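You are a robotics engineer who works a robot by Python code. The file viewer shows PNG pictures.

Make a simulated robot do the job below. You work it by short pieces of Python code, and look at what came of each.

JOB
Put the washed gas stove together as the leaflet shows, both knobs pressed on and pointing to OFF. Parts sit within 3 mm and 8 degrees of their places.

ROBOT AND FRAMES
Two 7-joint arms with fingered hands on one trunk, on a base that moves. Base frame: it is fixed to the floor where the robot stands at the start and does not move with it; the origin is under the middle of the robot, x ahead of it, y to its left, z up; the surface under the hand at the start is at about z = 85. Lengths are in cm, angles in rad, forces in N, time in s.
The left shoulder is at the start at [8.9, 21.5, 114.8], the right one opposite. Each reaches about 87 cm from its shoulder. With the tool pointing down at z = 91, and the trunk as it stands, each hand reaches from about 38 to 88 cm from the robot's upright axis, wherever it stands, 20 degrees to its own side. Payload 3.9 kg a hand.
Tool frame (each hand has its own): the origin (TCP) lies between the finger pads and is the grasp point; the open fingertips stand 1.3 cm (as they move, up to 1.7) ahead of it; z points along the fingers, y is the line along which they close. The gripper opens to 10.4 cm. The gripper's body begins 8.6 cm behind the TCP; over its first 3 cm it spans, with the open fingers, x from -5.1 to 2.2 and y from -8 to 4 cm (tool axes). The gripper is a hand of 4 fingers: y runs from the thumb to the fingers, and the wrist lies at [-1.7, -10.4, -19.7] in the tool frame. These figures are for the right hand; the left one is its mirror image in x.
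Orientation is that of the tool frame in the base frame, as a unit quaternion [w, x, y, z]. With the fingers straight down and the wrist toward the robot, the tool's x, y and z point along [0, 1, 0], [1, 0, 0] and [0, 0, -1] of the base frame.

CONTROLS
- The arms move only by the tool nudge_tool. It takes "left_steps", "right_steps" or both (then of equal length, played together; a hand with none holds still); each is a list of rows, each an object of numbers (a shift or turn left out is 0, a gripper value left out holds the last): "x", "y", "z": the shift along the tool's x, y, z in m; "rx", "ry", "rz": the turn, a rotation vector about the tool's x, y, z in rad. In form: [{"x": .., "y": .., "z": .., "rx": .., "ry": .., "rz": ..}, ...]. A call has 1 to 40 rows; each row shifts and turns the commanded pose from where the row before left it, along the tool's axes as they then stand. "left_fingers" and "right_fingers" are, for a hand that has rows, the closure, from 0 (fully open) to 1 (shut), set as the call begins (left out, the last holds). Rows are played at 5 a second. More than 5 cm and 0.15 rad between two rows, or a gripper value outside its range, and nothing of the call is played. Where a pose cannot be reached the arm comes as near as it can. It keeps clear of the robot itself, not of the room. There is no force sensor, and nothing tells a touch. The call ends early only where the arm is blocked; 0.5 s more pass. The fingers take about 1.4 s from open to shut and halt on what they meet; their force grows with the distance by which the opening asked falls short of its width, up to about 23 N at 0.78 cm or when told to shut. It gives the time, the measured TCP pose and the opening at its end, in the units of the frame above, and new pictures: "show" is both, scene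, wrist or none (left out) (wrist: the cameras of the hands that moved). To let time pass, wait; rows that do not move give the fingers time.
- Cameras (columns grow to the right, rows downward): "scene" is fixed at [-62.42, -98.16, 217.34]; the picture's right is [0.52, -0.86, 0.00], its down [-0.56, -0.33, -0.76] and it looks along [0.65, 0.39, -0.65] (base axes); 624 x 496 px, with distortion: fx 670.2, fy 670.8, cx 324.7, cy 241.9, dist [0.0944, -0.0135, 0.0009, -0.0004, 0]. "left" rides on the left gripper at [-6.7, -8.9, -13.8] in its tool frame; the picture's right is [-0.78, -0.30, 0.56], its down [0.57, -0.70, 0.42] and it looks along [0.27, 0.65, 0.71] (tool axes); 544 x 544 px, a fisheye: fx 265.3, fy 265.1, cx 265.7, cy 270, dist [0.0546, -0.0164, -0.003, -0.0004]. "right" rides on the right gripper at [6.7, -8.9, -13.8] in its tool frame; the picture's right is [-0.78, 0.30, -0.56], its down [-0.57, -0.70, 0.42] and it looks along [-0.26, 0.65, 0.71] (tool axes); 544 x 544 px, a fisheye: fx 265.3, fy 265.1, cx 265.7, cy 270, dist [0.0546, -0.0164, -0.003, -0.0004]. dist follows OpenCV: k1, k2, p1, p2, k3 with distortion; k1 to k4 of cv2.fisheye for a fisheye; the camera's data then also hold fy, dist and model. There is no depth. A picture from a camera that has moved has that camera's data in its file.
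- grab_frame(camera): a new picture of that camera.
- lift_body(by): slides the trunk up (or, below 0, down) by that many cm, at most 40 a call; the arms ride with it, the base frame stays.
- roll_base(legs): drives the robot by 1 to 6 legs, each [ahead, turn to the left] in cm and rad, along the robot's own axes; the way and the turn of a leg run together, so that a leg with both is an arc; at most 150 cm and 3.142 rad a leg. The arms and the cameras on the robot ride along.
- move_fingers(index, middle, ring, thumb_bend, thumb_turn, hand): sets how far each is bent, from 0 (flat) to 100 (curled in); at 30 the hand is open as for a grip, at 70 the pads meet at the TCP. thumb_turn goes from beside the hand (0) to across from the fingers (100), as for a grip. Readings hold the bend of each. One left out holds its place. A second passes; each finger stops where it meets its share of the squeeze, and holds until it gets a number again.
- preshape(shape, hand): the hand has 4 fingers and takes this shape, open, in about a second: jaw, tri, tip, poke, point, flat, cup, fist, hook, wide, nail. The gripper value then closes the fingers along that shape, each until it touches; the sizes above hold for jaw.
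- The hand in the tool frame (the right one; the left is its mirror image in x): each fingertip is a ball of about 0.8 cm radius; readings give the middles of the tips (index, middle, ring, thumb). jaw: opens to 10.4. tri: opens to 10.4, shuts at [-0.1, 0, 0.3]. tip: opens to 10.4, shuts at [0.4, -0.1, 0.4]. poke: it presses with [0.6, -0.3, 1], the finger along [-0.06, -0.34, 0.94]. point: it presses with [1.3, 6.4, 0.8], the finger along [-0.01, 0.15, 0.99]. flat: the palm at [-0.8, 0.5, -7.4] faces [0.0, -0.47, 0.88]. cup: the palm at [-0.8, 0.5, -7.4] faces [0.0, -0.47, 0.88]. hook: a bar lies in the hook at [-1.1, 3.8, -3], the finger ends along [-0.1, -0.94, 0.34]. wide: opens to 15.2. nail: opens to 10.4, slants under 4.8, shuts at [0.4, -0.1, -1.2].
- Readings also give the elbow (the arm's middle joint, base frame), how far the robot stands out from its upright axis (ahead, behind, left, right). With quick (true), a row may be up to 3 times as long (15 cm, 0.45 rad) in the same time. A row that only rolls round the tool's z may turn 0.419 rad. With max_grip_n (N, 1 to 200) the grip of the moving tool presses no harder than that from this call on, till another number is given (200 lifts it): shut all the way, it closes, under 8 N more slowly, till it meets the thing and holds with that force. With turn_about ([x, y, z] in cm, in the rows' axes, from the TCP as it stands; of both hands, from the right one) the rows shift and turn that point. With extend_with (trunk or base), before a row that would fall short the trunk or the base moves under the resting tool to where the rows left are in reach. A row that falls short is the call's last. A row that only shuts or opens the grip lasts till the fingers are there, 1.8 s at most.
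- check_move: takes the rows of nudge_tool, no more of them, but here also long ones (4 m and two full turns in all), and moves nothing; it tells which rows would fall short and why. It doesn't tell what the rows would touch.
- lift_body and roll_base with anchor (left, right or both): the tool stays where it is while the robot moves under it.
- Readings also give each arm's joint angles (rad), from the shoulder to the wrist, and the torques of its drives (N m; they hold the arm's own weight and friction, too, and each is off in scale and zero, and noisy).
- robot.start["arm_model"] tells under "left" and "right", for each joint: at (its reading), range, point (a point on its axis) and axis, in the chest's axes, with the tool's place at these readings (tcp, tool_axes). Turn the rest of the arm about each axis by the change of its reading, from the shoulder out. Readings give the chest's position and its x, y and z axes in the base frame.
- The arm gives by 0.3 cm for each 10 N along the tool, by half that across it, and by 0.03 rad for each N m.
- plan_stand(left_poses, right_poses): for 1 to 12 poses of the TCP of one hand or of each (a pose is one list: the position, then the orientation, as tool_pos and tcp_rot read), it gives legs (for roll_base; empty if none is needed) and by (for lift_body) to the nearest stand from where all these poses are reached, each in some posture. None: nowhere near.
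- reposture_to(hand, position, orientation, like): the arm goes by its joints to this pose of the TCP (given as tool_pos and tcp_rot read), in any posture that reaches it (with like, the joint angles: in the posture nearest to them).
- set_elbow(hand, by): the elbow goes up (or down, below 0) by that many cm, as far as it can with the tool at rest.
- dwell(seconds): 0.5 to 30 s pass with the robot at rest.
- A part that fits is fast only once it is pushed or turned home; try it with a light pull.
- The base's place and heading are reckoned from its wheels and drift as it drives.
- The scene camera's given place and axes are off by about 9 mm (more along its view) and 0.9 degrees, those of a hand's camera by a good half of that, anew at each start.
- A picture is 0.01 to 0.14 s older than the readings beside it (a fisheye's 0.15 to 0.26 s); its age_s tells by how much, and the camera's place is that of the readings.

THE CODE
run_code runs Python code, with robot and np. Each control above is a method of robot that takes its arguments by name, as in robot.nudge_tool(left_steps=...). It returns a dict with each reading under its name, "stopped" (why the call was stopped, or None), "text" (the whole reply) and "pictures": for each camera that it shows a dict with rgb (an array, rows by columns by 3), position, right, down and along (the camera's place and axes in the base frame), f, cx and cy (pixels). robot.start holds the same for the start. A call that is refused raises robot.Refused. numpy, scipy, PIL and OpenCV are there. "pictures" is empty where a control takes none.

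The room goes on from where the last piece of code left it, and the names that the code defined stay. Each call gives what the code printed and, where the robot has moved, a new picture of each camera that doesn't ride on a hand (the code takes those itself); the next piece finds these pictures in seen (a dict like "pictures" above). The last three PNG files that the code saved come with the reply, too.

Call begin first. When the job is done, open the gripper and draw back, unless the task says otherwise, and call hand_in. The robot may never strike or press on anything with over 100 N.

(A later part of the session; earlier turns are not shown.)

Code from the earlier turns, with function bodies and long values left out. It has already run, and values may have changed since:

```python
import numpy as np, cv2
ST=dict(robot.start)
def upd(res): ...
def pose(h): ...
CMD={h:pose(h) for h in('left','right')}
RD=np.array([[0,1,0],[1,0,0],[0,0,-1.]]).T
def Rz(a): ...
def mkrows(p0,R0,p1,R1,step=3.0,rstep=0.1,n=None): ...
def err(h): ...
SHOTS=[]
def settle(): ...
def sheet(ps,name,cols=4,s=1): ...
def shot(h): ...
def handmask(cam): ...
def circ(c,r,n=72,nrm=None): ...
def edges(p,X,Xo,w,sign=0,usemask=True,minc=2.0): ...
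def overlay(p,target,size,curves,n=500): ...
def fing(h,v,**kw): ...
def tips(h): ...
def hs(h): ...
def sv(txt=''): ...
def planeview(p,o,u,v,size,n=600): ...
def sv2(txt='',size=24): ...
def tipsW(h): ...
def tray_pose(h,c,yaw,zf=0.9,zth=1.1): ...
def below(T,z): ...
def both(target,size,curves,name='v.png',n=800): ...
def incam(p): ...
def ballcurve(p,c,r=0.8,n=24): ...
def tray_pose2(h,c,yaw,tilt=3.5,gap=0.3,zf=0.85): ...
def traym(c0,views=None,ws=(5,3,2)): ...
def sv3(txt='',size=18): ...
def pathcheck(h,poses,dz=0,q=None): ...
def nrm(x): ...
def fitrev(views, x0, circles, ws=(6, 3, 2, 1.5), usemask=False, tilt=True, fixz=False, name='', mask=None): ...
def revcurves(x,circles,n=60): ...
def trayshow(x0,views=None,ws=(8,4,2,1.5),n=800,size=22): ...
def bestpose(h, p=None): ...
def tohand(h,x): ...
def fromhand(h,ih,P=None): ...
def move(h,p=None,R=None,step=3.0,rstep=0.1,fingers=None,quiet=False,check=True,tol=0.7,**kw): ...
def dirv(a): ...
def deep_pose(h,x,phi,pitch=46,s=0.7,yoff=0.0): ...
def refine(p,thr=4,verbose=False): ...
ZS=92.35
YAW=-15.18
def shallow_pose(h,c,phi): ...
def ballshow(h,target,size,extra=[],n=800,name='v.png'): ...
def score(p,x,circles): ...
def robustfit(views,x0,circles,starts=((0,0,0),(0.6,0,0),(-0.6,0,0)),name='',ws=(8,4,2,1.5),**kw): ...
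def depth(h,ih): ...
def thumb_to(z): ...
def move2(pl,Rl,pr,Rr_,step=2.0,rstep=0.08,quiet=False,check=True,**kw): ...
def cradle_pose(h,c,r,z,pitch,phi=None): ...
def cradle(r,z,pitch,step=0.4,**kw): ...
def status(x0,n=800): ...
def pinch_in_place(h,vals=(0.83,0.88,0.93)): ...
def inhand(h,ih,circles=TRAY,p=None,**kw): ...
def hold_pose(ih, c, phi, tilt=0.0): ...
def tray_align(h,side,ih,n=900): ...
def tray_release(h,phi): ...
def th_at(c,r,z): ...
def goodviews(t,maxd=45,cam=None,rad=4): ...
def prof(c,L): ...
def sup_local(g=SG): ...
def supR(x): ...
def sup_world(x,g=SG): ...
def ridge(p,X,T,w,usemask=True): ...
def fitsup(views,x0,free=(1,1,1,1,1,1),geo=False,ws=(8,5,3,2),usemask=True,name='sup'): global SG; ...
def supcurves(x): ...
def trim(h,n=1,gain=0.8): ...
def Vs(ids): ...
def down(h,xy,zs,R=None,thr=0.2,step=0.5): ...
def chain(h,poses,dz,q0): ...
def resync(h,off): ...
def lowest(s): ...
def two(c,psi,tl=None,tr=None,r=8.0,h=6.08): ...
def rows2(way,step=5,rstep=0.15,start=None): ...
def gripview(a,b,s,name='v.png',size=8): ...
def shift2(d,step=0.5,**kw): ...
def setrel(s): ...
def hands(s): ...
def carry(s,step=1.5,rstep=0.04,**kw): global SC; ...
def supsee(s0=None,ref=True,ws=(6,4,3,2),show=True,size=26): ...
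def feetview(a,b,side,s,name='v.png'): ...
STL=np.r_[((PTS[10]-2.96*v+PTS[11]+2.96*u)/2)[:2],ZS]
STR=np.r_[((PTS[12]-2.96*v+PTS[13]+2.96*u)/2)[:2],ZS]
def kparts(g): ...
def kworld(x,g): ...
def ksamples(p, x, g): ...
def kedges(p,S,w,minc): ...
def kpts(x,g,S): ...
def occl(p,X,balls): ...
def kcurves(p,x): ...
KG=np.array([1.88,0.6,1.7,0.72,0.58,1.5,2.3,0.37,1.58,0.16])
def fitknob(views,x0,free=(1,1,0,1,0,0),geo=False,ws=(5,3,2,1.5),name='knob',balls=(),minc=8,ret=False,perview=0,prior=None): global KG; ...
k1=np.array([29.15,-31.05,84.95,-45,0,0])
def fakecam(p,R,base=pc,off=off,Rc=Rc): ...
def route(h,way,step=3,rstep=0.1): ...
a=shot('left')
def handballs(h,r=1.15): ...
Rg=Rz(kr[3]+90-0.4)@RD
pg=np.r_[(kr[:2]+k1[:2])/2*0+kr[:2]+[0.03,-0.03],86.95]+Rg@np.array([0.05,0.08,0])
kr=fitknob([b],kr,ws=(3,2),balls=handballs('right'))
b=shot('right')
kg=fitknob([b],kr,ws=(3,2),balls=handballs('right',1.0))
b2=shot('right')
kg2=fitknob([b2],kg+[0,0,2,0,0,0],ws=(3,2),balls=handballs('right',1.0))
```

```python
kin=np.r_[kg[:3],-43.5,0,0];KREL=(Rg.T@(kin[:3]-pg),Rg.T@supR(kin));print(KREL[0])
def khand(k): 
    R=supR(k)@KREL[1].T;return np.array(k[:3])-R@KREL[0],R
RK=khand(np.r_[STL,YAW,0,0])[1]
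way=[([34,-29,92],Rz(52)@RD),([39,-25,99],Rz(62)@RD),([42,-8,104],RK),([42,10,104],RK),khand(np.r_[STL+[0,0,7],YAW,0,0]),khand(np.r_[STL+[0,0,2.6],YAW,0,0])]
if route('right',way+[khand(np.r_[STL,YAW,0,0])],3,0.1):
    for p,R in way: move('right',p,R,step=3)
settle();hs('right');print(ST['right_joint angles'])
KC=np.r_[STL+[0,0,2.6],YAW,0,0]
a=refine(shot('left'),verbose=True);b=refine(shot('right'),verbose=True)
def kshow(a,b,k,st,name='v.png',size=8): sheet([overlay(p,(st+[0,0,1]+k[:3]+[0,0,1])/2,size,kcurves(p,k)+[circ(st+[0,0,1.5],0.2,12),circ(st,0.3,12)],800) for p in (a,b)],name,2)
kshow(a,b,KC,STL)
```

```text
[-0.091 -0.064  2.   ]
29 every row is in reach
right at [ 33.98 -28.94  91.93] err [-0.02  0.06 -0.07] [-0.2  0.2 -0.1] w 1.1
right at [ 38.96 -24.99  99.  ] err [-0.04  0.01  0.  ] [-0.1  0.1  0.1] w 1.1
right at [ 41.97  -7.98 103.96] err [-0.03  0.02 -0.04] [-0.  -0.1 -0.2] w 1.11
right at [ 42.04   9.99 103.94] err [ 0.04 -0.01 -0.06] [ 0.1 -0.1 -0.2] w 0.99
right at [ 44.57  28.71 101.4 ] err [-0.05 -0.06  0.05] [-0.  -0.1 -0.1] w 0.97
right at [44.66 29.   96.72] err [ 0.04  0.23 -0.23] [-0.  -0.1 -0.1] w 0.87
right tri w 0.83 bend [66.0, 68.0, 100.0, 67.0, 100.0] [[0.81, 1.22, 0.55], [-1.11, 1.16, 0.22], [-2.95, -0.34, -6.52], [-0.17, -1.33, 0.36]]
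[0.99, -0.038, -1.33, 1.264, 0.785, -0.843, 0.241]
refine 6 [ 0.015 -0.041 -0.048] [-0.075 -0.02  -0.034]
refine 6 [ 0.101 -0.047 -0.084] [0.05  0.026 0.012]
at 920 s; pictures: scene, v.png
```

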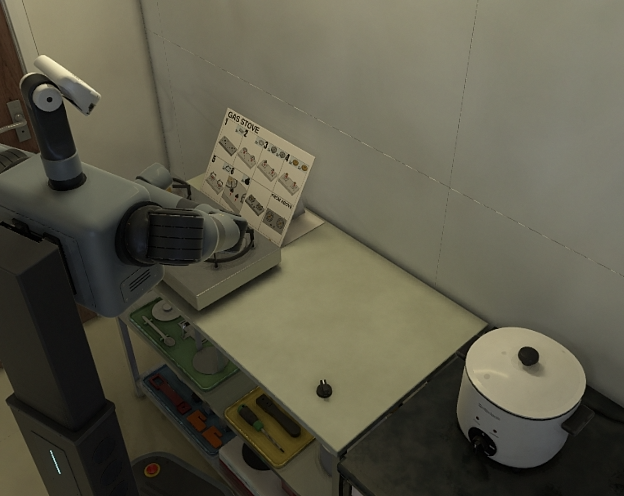

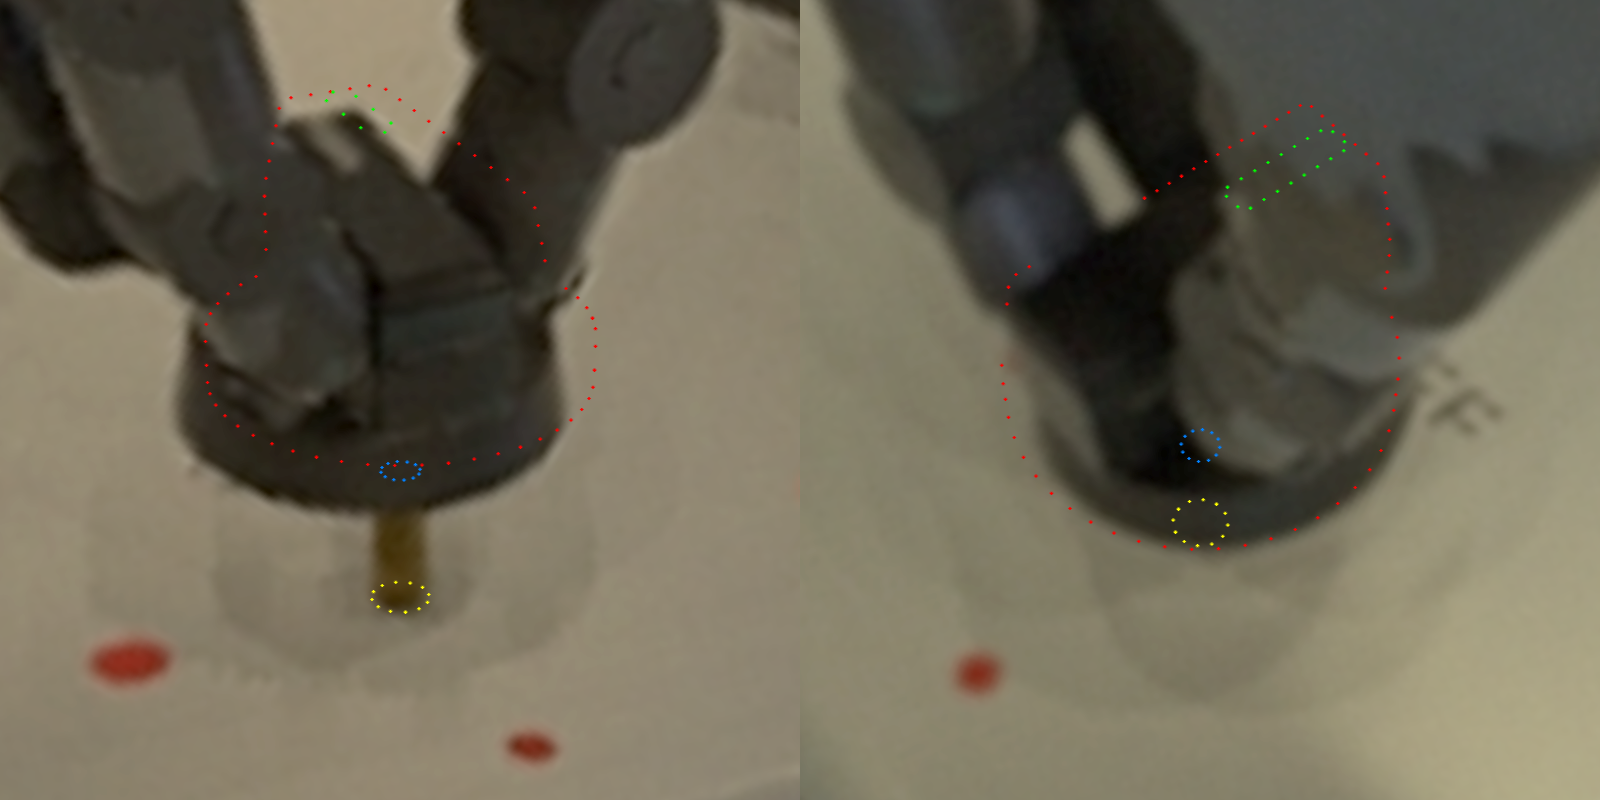

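```python
p,R=CMD['right']
PK=np.array([49.0,23.3,ZS])
print(upd(robot.nudge_tool(right_steps=mkrows(p,R,np.r_[PK[:2],p[2]],R,2.0),max_grip_n=6))['right_gripper_width']);CMD['right']=(np.r_[PK[:2],p[2]],R)
move('right',np.r_[PK[:2],94.65],R,step=0.7);hs('right')
fing('right',0.7);settle();hs('right')
a=refine(shot('left'));b=refine(shot('right'))
kp=fitknob([a,b],np.r_[PK,YAW,0,0],ws=(6,4,3,2),balls=handballs('right',1.0))
kshow(a,b,kp,PK)
```

```text
0.99
right at [49.14 23.24 94.73] err [ 0.14 -0.06  0.08] [ 0.1 -0.1 -0.1] w 1.03
right tri w 1.03 bend [66.0, 67.0, 100.0, 67.0, 100.0] [[0.82, 1.25, 0.42], [-1.08, 1.24, 0.26], [-3.05, -0.57, -6.21], [-0.16, -1.45, 0.25]]
right tri w 3.19 bend [57.0, 58.0, 95.0, 57.0, 100.0] [[0.89, 2.38, 0.46], [-1.1, 2.25, 0.44], [-3.02, -0.7, -5.39], [-0.01, -2.39, 0.33]]
knob [ 49.25  23.26  92.35 -16.05   0.     0.  ]  n [49, 41] med 0.30
at 924 s; pictures: scene, v.png
```

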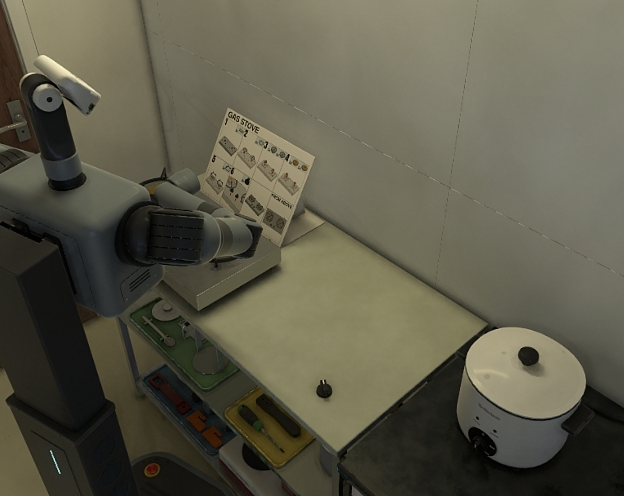

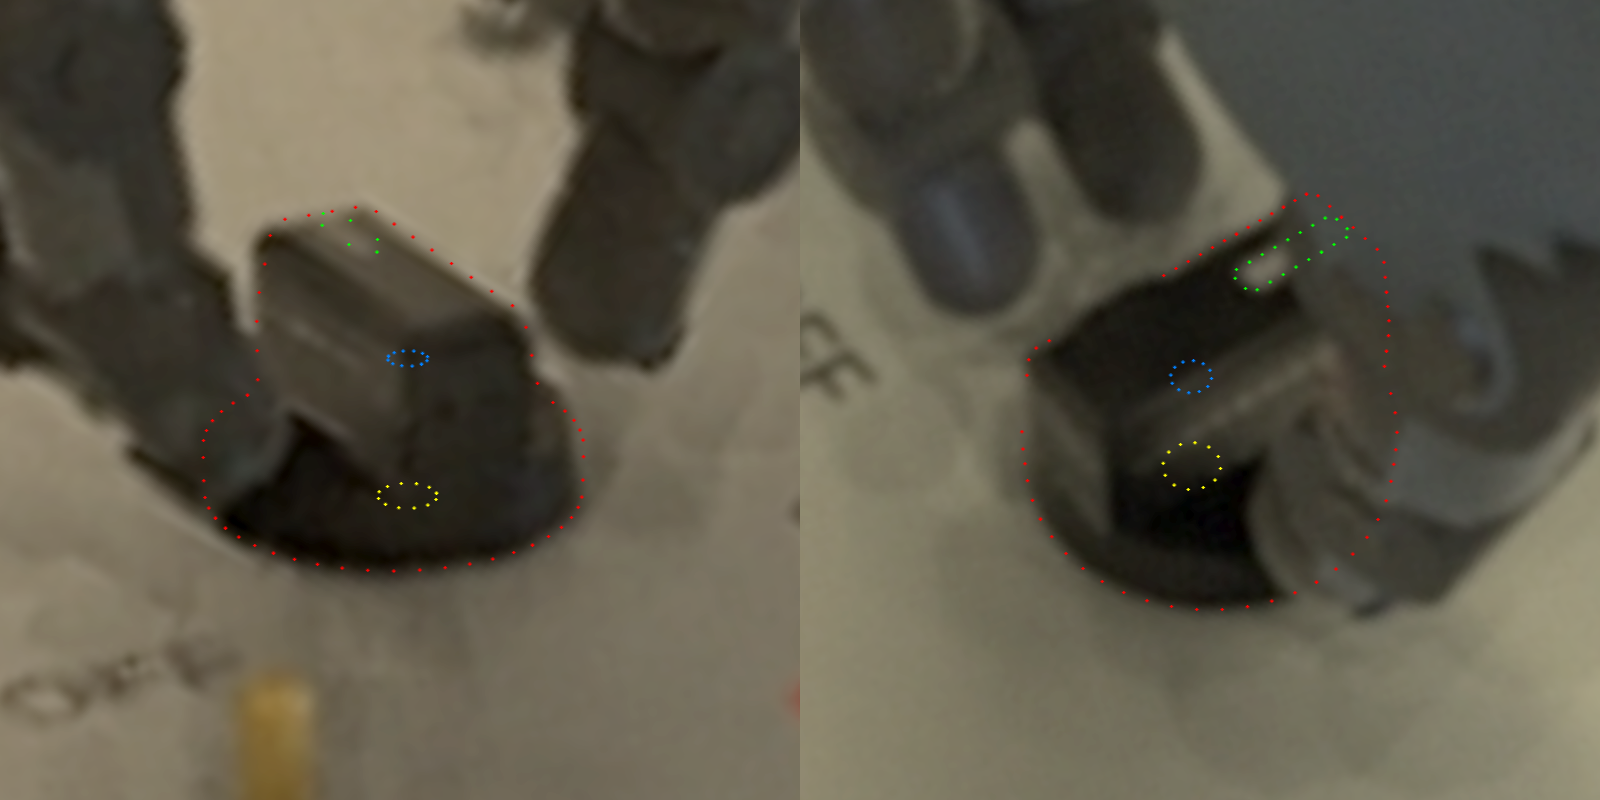

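```python
Rg=Rz(kp[3]+90)@RD
pg=np.r_[kp[:2],94.6]+Rg@np.array([0.05,0.1,0])
move('right',pg,Rg,step=0.5);fing('right',0.80,max_grip_n=7);settle();hs('right')
z=down('right',pg[:2],[94.45,94.3,94.15,94.0,93.85],thr=0.15);print(z)
a=refine(shot('left'));b=refine(shot('right'))
kq=fitknob([a,b],kp,ws=(3,2),balls=handballs('right',1.0))
print(((tipsW('right')[[0,1,3]]-kq[:3])@supR(kq)).round(2))
kshow(a,b,kq,PK,size=7)
```

```text
right at [49.39 23.34 94.46] err [ 0.16 -0.03 -0.14] [-0.  -0.2 -0.1] w 3.19
right tri w 2.09 bend [62.0, 62.0, 95.0, 62.0, 100.0] [[0.75, 1.89, 0.43], [-1.04, 1.78, 0.42], [-3.02, -0.7, -5.39], [0.07, -1.85, 0.21]]
94.45 [0.15 0.06 0.03] [-0.  -0.2  0.1] 2.09 [0. 0. 0. 0. 0. 0. 0.] [ 0.43  0.42 -5.39  0.21]
94.3 [ 0.1  -0.08  0.13] [-0.  -0.2  0.1] 2.11 [-0.5 -0.5 -0.6 -0.6  0.2 -0.2  0. ] [ 0.43  0.42 -5.39  0.21]
94.15 [ 0.14 -0.1   0.29] [-0.  -0.2  0.1] 2.01 [-1.1  0.7 -1.  -0.9  0.5 -0.4 -0. ] [ 0.43  0.42 -5.39  0.21]
94.15
knob [ 49.24  23.3   92.35 -15.37   0.     0.  ]  n [41, 23] med 0.32 
[[-0.6   1.91  1.66]
 [ 1.19  1.78  1.68]
 [ 0.04 -1.84  1.88]]
at 929 s; pictures: scene, v.png
```

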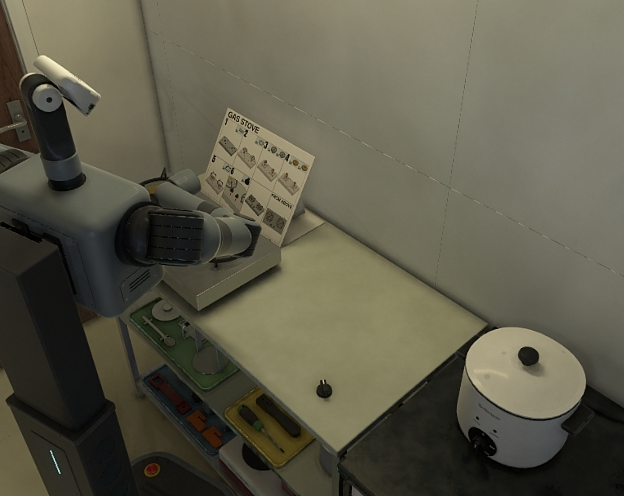

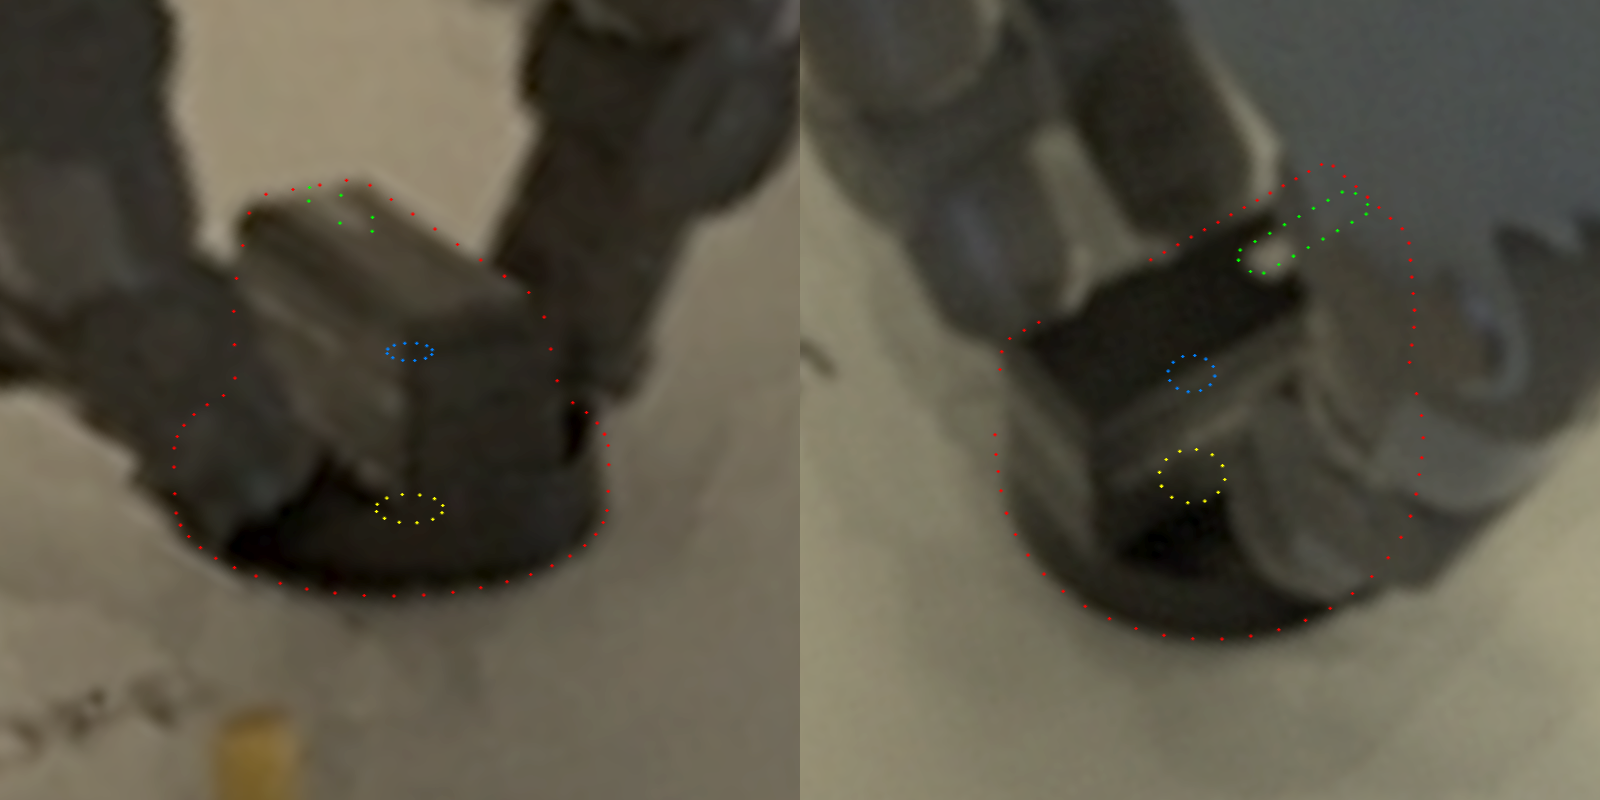

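```python
move('right',np.r_[pg[:2],94.4],quiet=True)
n=len(SHOTS);a0,b0=refine(n-6),refine(n-5)
def ballsat(p,R,T,r=1.0):
    B=[]
    for i in (0,1,3):
        sg=-1 if i==3 else 1
        for k in range(5): B.append((p+R@(T[i]+np.array([0,sg*0.55*k*(0.8 if k<3 else 0.7),-0.9*k])),r+0.1*k*(2 if i==3 else 1)))
    return B
Bs=ballsat(b0['tp'],b0['tR'],np.array([[0.81,1.22,0.55],[-1.11,1.16,0.22],[0,0,0],[-0.17,-1.33,0.36]]))
k0,E=fitknob([a0,b0],KC+[0.1,0.15,-0.4,0,0,0],free=(1,1,1,0,1,1),ws=(6,4,3,2,1.5),balls=Bs,ret=True,prior=[1,1,1,5,5,5])
sheet([overlay(p,k0[:3]+[0,0,1],7,[kpts(k0,KG,e[0])],800) for p,e in zip((a0,b0),E)],'v.png',2)
```

```text
knob [ 45.1   28.73  94.47 -15.18  -2.85  -6.31]  n [42, 19] med 0.18
at 930 s; pictures: scene, v.png
```

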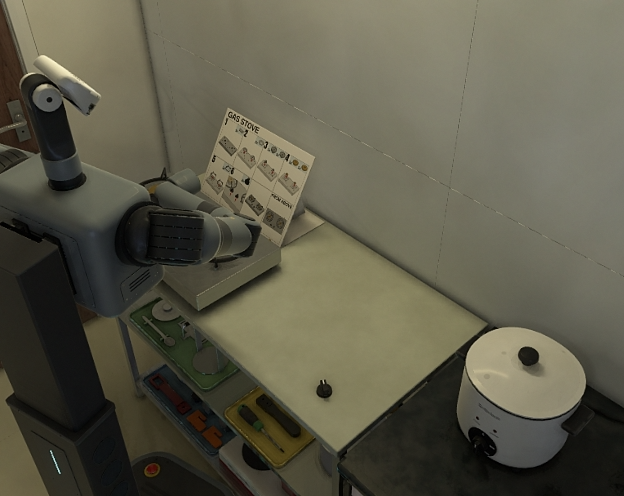

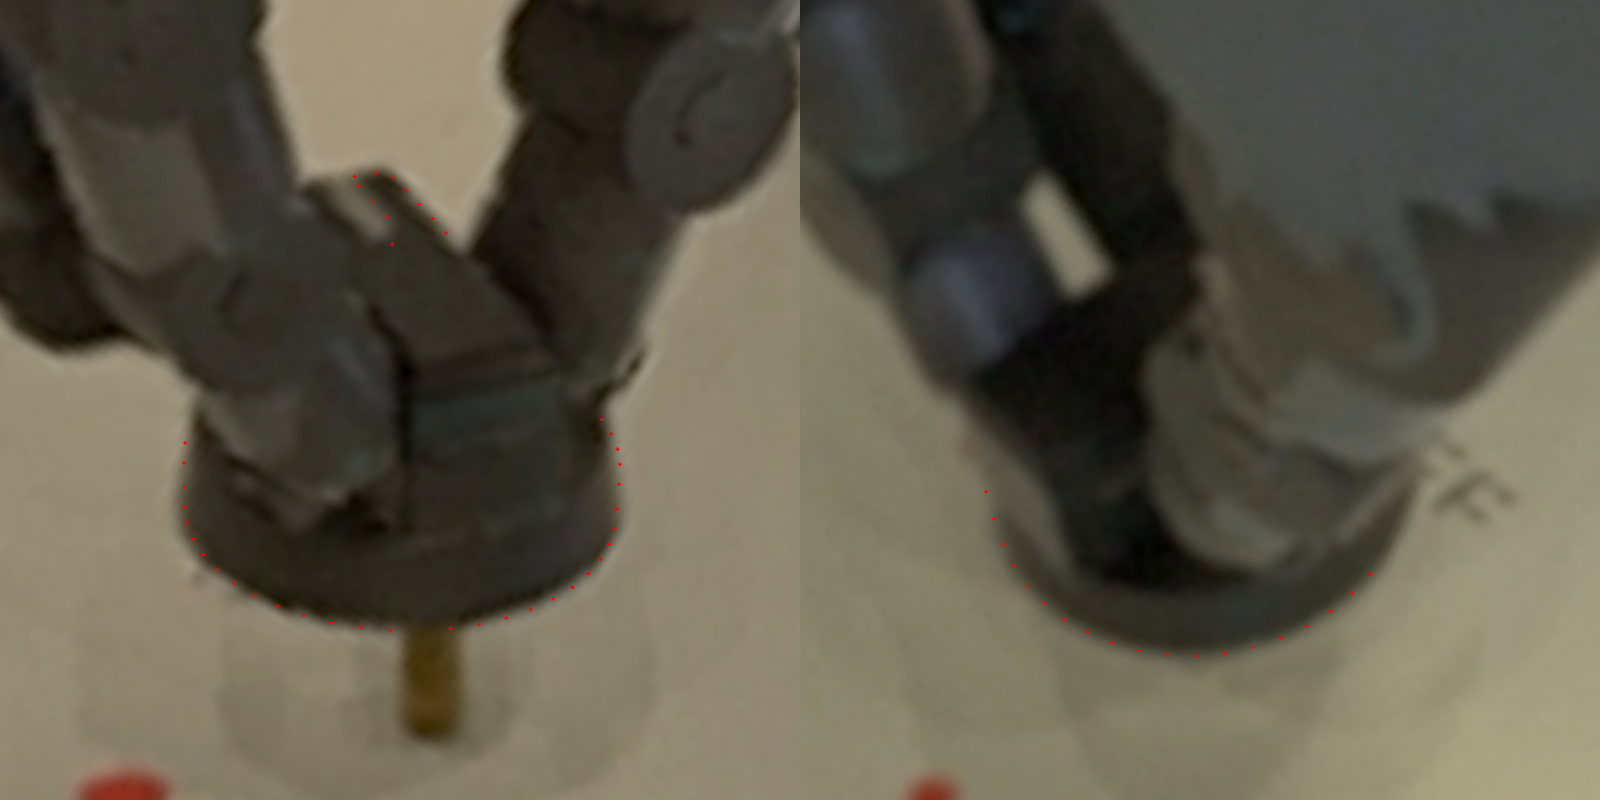

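```python
def ksee(k0,ws=(4,3,2,1.5),free=(1,1,1,0,1,1),name='knob'):
    a=refine(shot('left'));b=refine(shot('right'))
    return fitknob([a,b],k0,free=free,ws=ws,balls=handballs('right',1.0),prior=[1,1,1,4,4,4],name=name),a,b
def ksetrel(k):
    global KREL
    p,R=CMD['right'];KREL=(R.T@(k[:3]-p),R.T@supR(k))
def kgo(k,step=1.5): move('right',*khand(np.array(k,float)),step=step,rstep=0.04,quiet=True)
move('right',np.r_[pg[:2]+[-0.12,0.03],94.4],quiet=True)
fing('right',1.0,max_grip_n=6);settle();hs('right')
k,a,b=ksee(kq,free=(1,1,0,1,0,0),name='gripped');ksetrel(k)
kgo(k+[0,0,2.4,0,0,0],0.8)
T=np.r_[STL,YAW,0,0]
kgo(T+[0,0,2.3,0,0,0]);settle();hs('right')
k,a,b=ksee(T+[0,0,2.3,0,0,0],name='over');ksetrel(k)
kgo(T+[0,0,1.8,0,0,0],0.5);settle();hs('right')
k,a,b=ksee(T+[0,0,1.8,0,0,0],name='near');ksetrel(k)
if np.linalg.norm(k[:2]-STL[:2])<0.15 and np.abs(k[4:]).max()<4:
    for h in (1.5,1.1,0.8):
        kgo(T+[0,0,h,0,0,0],0.3);settle()
        k,a,b=ksee(T+[0,0,h,0,0,0],name='h%.1f'%h);print(err('right')[0].round(2),ST['right_gripper_width'],np.round(ST['right_joint torques'],1))
        if k[2]-ZS>h+0.2: break
kshow(a,b,k,STL,size=7)
```

```text
right tri w 1.16 bend [66.0, 63.0, 99.0, 66.0, 100.0] [[0.84, 1.2, 0.41], [-1.11, 1.6, 0.38], [-3.03, -0.72, -6.06], [-0.01, -1.98, 0.4]]
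gripped [ 49.11  23.2   92.35 -13.37   0.     0.  ]  n [42, 18] med 0.27 
right tri w 1.25 bend [68.0, 66.0, 100.0, 65.0, 100.0] [[0.73, 1.21, 0.31], [-1.08, 1.32, 0.38], [-3.05, -0.51, -6.4], [0.03, -1.45, 0.2]]
over [ 44.83  28.91  94.45 -15.18   1.29  -0.84]  n [40, 21] med 0.17 
right tri w 1.24 bend [67.0, 66.0, 100.0, 65.0, 100.0] [[0.84, 1.24, 0.43], [-1.08, 1.32, 0.38], [-3.05, -0.51, -6.4], [-0.03, -1.37, 0.26]]
near [ 44.66  28.64  94.15 -15.18  -0.22   0.22]  n [43, 21] med 0.14 
h1.5 [ 44.72  28.62  93.85 -15.18  -2.16  -2.02]  n [44, 21] med 0.18 
[ 0.11  0.06 -0.  ] 1.06 [10.  -2.3  5.4  3.7 -1.3  0.5  0.1]
h1.1 [ 44.73  28.69  93.41 -15.18  -0.07  -1.65]  n [42, 21] med 0.20 
[ 0.07 -0.08  0.04] 1.06 [10.2 -1.6  5.4  3.7 -1.3  0.5  0.1]
h0.8 [ 44.74  28.68  93.06 -15.18   0.35  -1.02]  n [42, 22] med 0.19 
[ 0.17 -0.05 -0.02] 1.06 [10.2 -1.7  5.4  3.7 -1.3  0.6  0.1]
at 940 s; pictures: scene, v.png
```

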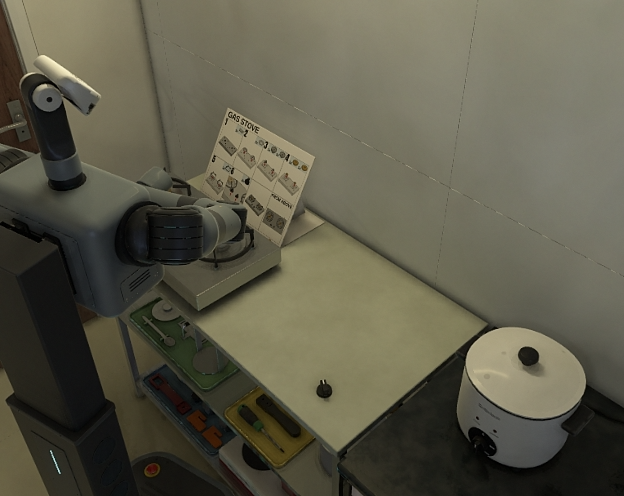

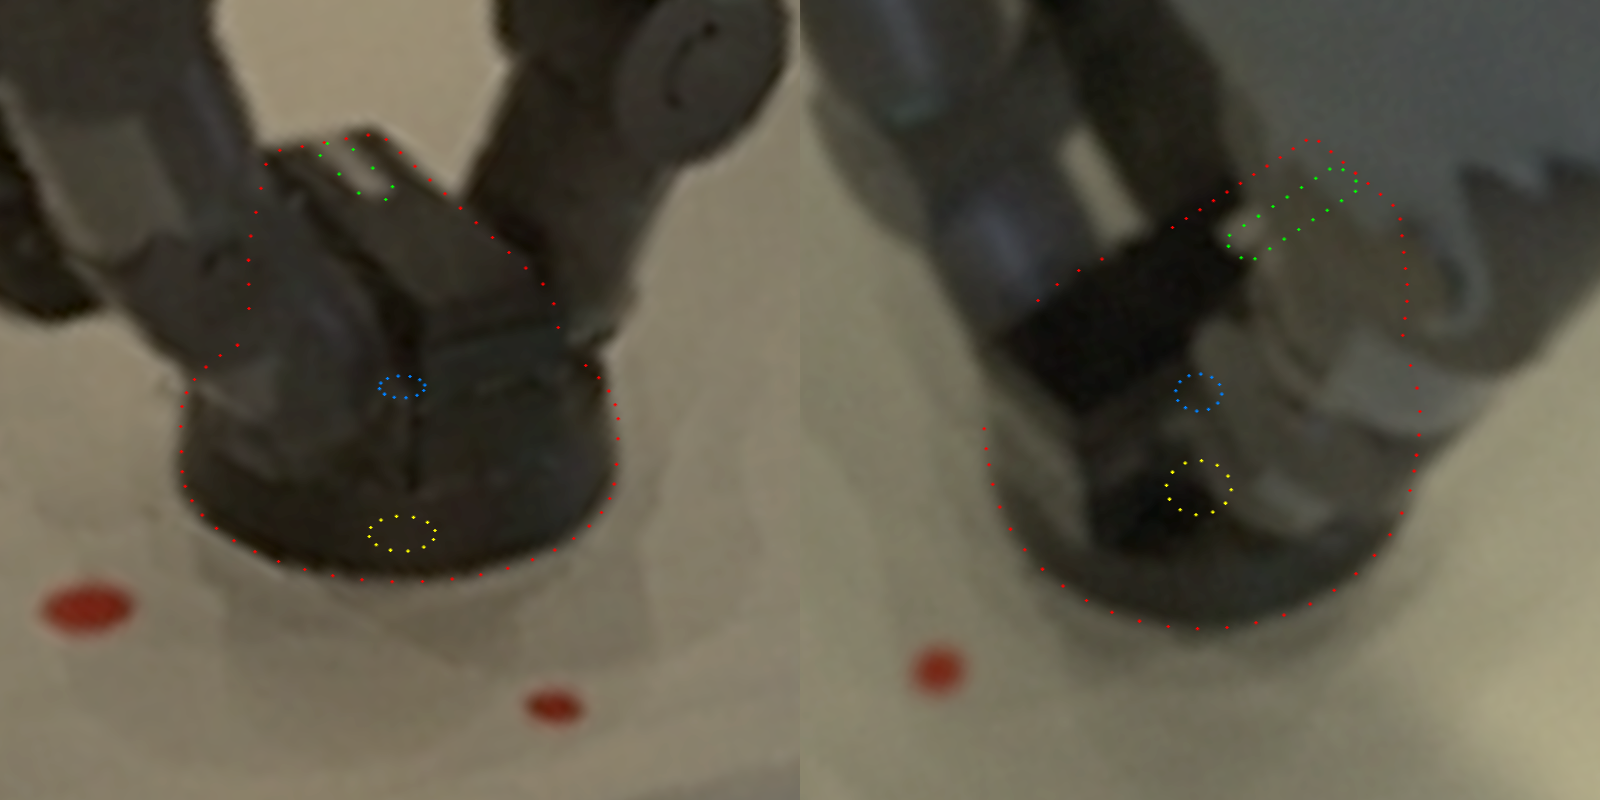

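```python
for h in (0.65,0.5,0.35,0.2):
    kgo(T+[0,0,h,0,0,0],0.3);settle()
    kprev=k;k,a,b=ksee(np.r_[STL[:2],k[2]-0.08,YAW,0,0],name='h%.2f'%h);print(err('right')[0].round(2),ST['right_gripper_width'],np.round(ST['right_joint torques'],1))
    if k[2]-ZS>h+0.08: break
fing('right',0.62);settle()
move('right',CMD['right'][0]+[0,0,5],step=1.0);settle()
k,a,b=ksee(k,free=(1,1,1,1,1,1),name='free')
kshow(a,b,k,STL,size=7)
```

```text
h0.65 [ 44.73  28.73  92.94 -15.18   1.21  -0.93]  n [43, 21] med 0.18 
[ 0.05  0.   -0.08] 1.06 [10.2 -2.2  5.4  3.6 -1.4  0.6  0.1]
h0.50 [ 44.65  28.64  92.76 -15.18   0.21  -1.56]  n [39, 21] med 0.15 
[-0.06 -0.09  0.08] 1.1 [10.2 -1.6  5.4  3.4 -1.3  0.6  0.1]
h0.35 [ 44.66  28.67  92.64 -15.18   0.21  -1.7 ]  n [41, 20] med 0.19 
[ 0.04 -0.04 -0.  ] 1.1 [10.2 -2.   5.4  3.4 -1.3  0.6  0.1]
h0.20 [ 44.7   28.66  92.44 -15.18  -0.01  -0.89]  n [41, 22] med 0.18 
[ 0.12 -0.03  0.03] 1.1 [10.2 -1.8  5.3  3.5 -1.3  0.6  0.1]
right at [44.63 28.69 99.79] err [ 0.02 -0.07 -0.01] [ 0.1 -0.2  0.1] w 3.94
free [ 44.65  28.71  92.29 -12.18   0.62  -1.01]  n [69, 62] med 0.24
at 949 s; pictures: scene, v.png
```

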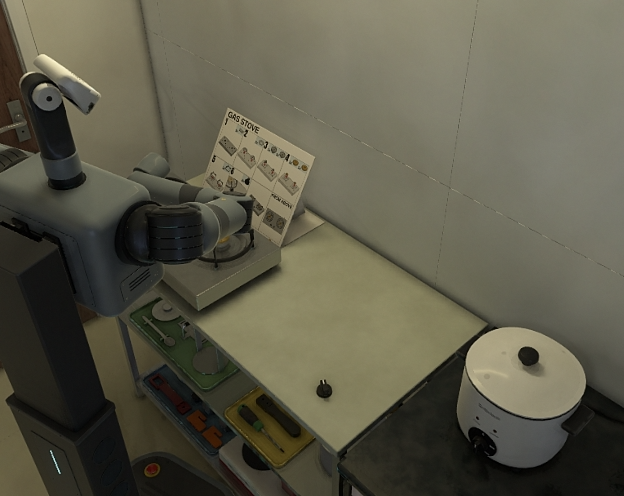

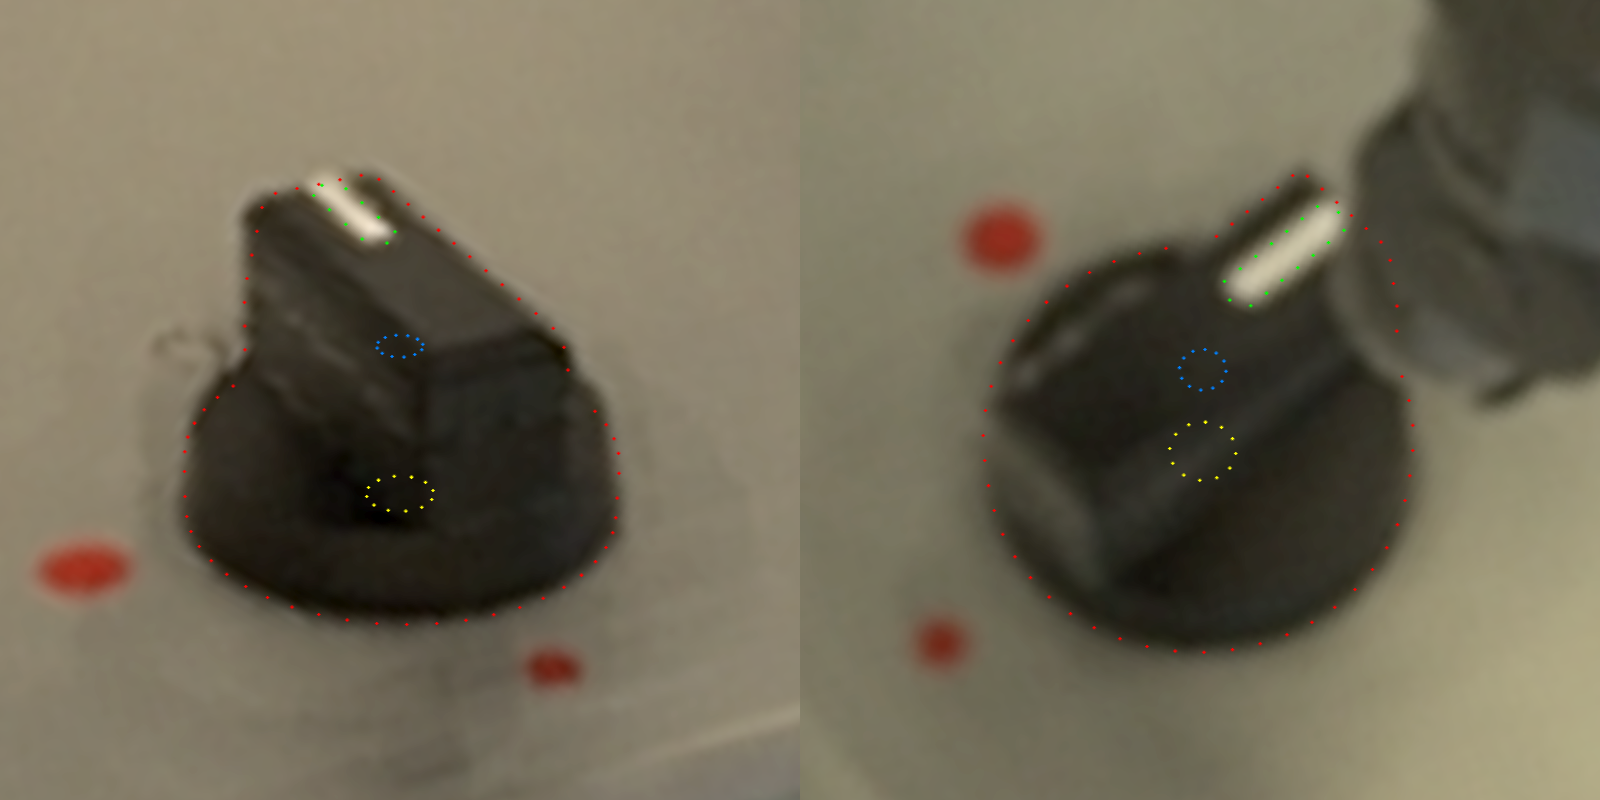

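```python
def yawof(R): return np.degrees(np.arctan2(R[1,1],R[0,1]))
y0=yawof(CMD['right'][1]);print(y0)
Rg=Rz(y0)@RD
pg=np.r_[STL[:2],94.5]+Rg@np.array([0.12,0.08,0])
move('right',pg+[0,0,2],Rg,step=1.2,fingers=0.72);move('right',pg,Rg,step=0.6);settle()
fing('right',1.0,max_grip_n=6);settle();hs('right')
k1_,a,b=ksee(k,free=(1,1,0,1,0,0),name='gripped')
Rg=Rz(y0-3.2)@RD;pg=np.r_[STL[:2],94.5]+Rg@np.array([0.12,0.08,0])
move('right',pg,Rg,rstep=0.02);settle()
fing('right',0.66);settle()
move('right',pg+[0,0,5.5],step=1.0);settle()
k,a,b=ksee(k-[0,0,0,2,0,0],free=(1,1,1,1,1,1),name='free')
kshow(a,b,k,STL,size=7)
```

```text
72.14586568100678
right at [44.53 28.68 96.51] err [-0.07 -0.12  0.01] [-0.2 -0.1  0.1] w 2.92
right at [44.81 28.8  94.46] err [ 0.21 -0.   -0.04] [-0.2  0.   0.1] w 2.94
right tri w 1.38 bend [65.0, 67.0, 99.0, 64.0, 100.0] [[0.79, 1.42, 0.43], [-1.11, 1.27, 0.3], [-2.97, -0.74, -5.9], [-0.01, -1.6, 0.3]]
gripped [ 44.64  28.66  92.29 -12.81   0.62  -1.01]  n [47, 21] med 0.20 
right at [44.5  28.78 94.71] err [-0.1  -0.03  0.21] [0.2 0.2 0.2] w 1.39
right at [ 44.7   28.87 100.04] err [0.1  0.06 0.04] [0.1 0.1 0.1] w 3.55
free [ 44.65  28.71  92.39 -12.46   0.37  -1.2 ]  n [68, 54] med 0.23
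at 959 s; pictures: scene, v.png
```

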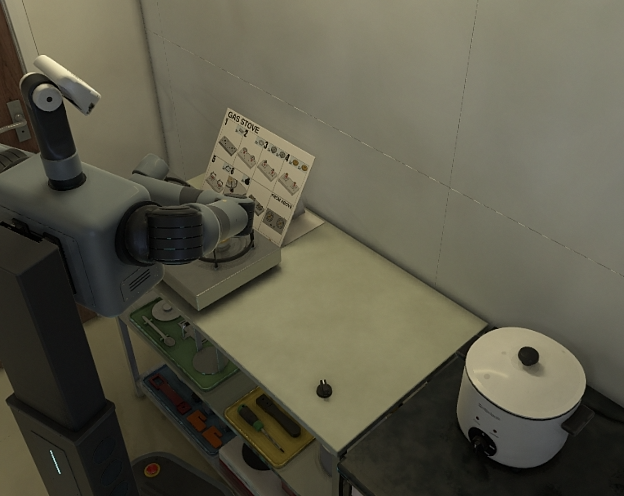

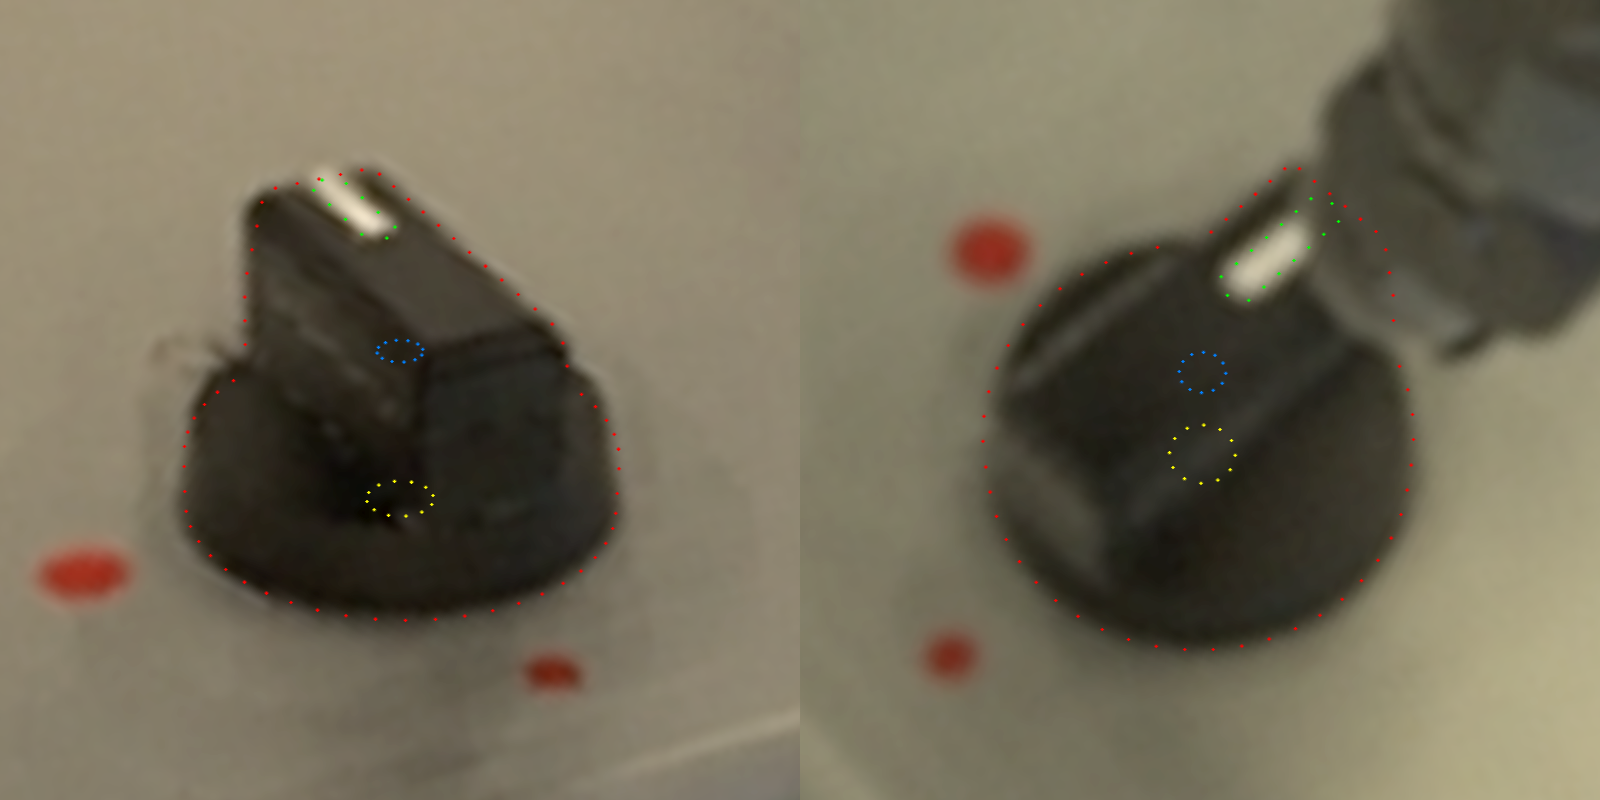

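```python
Rg=Rz(y0)@RD
pg=np.r_[STL[:2],94.5]+Rg@np.array([0.12,0.05,0])
move('right',pg+[0,0,2],Rg,step=1.2,fingers=0.72);move('right',pg,Rg,step=0.6);settle()
fing('right',1.0,max_grip_n=6);settle();hs('right');T0=np.array(ST['right_joint torques'])
k1_,a,b=ksee(k,free=(1,1,1,1,0,0),name='gripped')
move('right',pg+[0,0,0.5],Rg,step=0.25);settle();hs('right');print((np.array(ST['right_joint torques'])-T0).round(1))
k2_,a,b=ksee(k+[0,0,0.25,0,0,0],free=(1,1,1,1,0,0),name='pulled')
kshow(a,b,k2_,STL,size=7)
```

```text
right at [44.53 28.61 96.45] err [-0.06 -0.16 -0.05] [-0.2  0.3 -0.1] w 3.02
right at [44.69 28.75 94.62] err [ 0.1  -0.02  0.12] [-0.1  0.4 -0.1] w 3.03
right tri w 1.98 bend [65.0, 62.0, 99.0, 62.0, 100.0] [[0.79, 1.52, 0.43], [-1.1, 1.88, 0.23], [-2.97, -0.63, -6.05], [-0.02, -1.76, 0.2]]
gripped [ 44.65  28.72  92.39 -14.15   0.37  -1.2 ]  n [47, 20] med 0.22 
right at [44.63 28.64 94.88] err [ 0.04 -0.13 -0.12] [-0.2  0.1 -0.2] w 1.59
right tri w 1.51 bend [67.0, 65.0, 99.0, 64.0, 100.0] [[0.82, 1.16, 0.42], [-1.15, 1.59, 0.27], [-2.94, -0.61, -5.94], [0.02, -1.57, 0.17]]
[ 1.1 -1.5  1.   0.3 -0.6  0.6  0. ]
pulled [ 44.66  28.71  92.37 -13.5    0.37  -1.2 ]  n [43, 22] med 0.25
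at 965 s; pictures: scene, v.png
```

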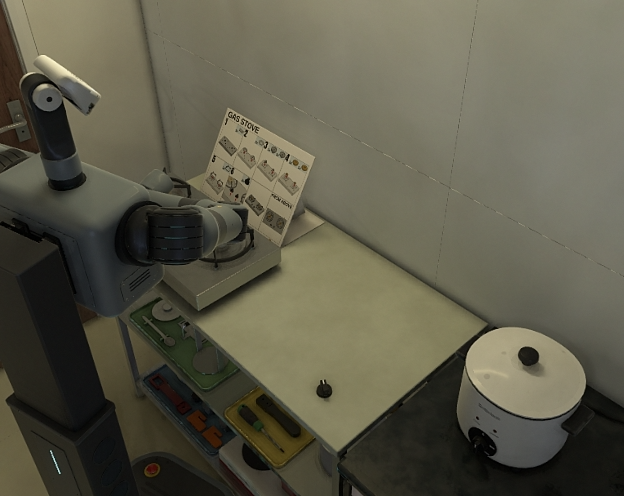

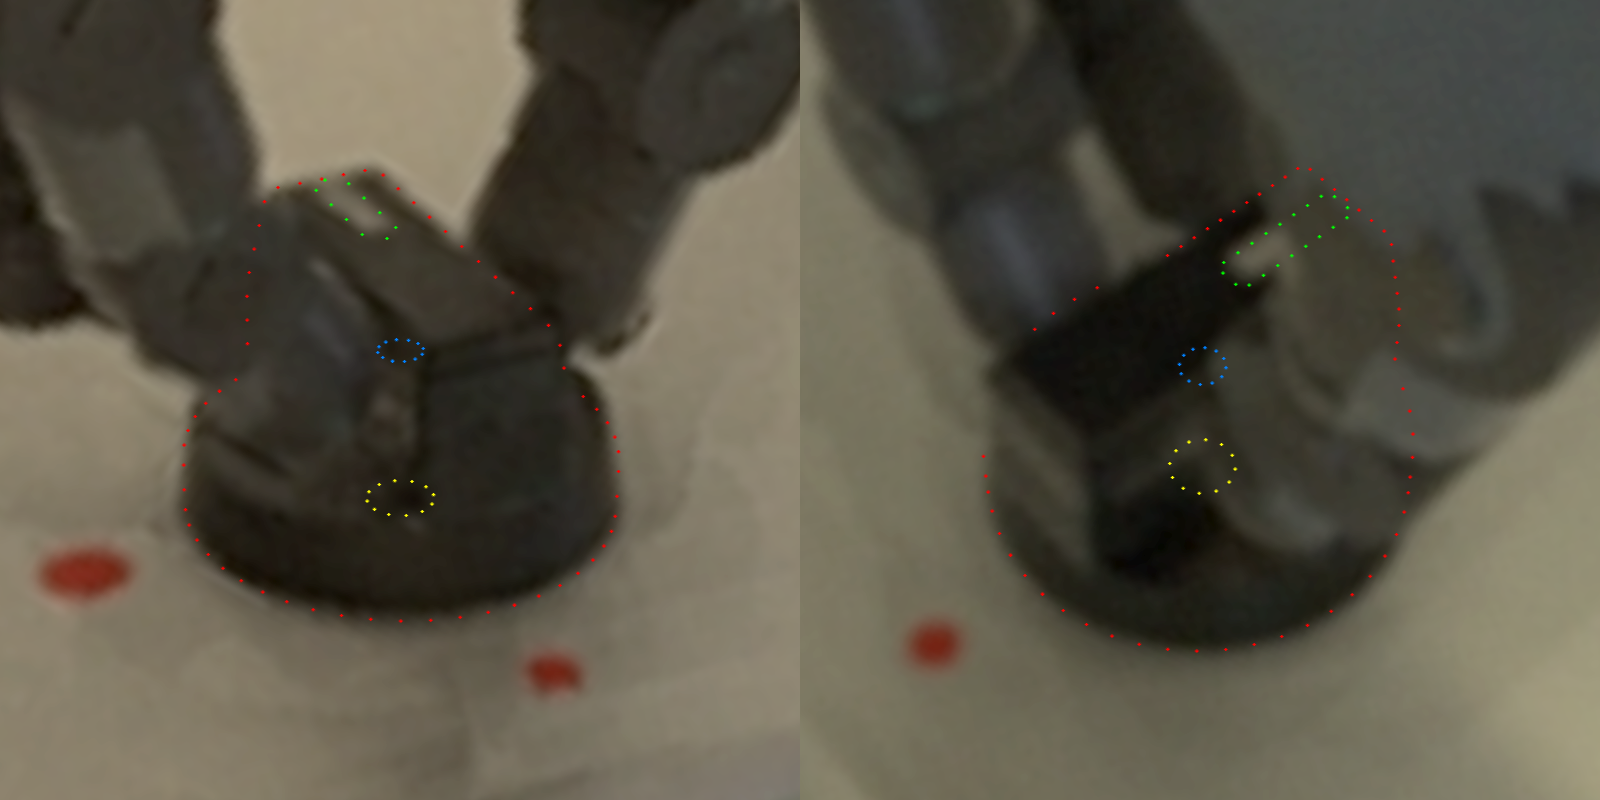

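```python
def gripwait(h,n,tmax=8):
    fing(h,1.0,max_grip_n=n);ws=[ST[h+'_gripper_width']]
    for i in range(tmax):
        fing(h,1.0,max_grip_n=n);ws.append(ST[h+'_gripper_width'])
        if len(ws)>2 and abs(ws[-1]-ws[-3])<0.04: break
    print('widths',ws)
fing('right',0.8);move('right',pg+[0,0,0.1],Rg,step=0.4);settle()
gripwait('right',8);hs('right');T0=np.array(ST['right_joint torques'])
k1_,a,b=ksee(k,free=(1,1,1,1,0,0),name='gripped')
move('right',pg+[0,0,0.6],Rg,step=0.25);settle();hs('right');print((np.array(ST['right_joint torques'])-T0).round(1))
k2_,a,b=ksee(k+[0,0,0.25,0,0,0],free=(1,1,1,1,0,0),name='pulled')
kshow(a,b,k2_,STL,size=7)
```

```text
right at [44.59 28.74 94.58] err [ 0.   -0.03 -0.02] [-0.1  0.1 -0.2] w 2.16
widths [1.16, 1.04, 1.04, 1.04]
right tri w 1.04 bend [67.0, 66.0, 100.0, 65.0, 100.0] [[0.8, 1.24, 0.38], [-1.04, 1.28, 0.39], [-2.98, -0.5, -6.38], [-0.08, -1.43, 0.37]]
gripped [ 44.65  28.7   92.38 -12.68   0.37  -1.2 ]  n [44, 22] med 0.27 
right at [44.62 28.75 94.83] err [ 0.03 -0.02 -0.27] [-0.3  0.3 -0.2] w 1.01
right tri w 1.01 bend [68.0, 66.0, 100.0, 65.0, 100.0] [[0.83, 1.1, 0.4], [-1.15, 1.2, 0.42], [-3.05, -0.46, -6.45], [0.0, -1.53, 0.28]]
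[ 2.8 -1.4  2.8  1.8 -1.1  1.   0.1]
pulled [ 44.66  28.69  92.37 -12.84   0.37  -1.2 ]  n [41, 22] med 0.23
at 972 s; pictures: scene, v.png
```

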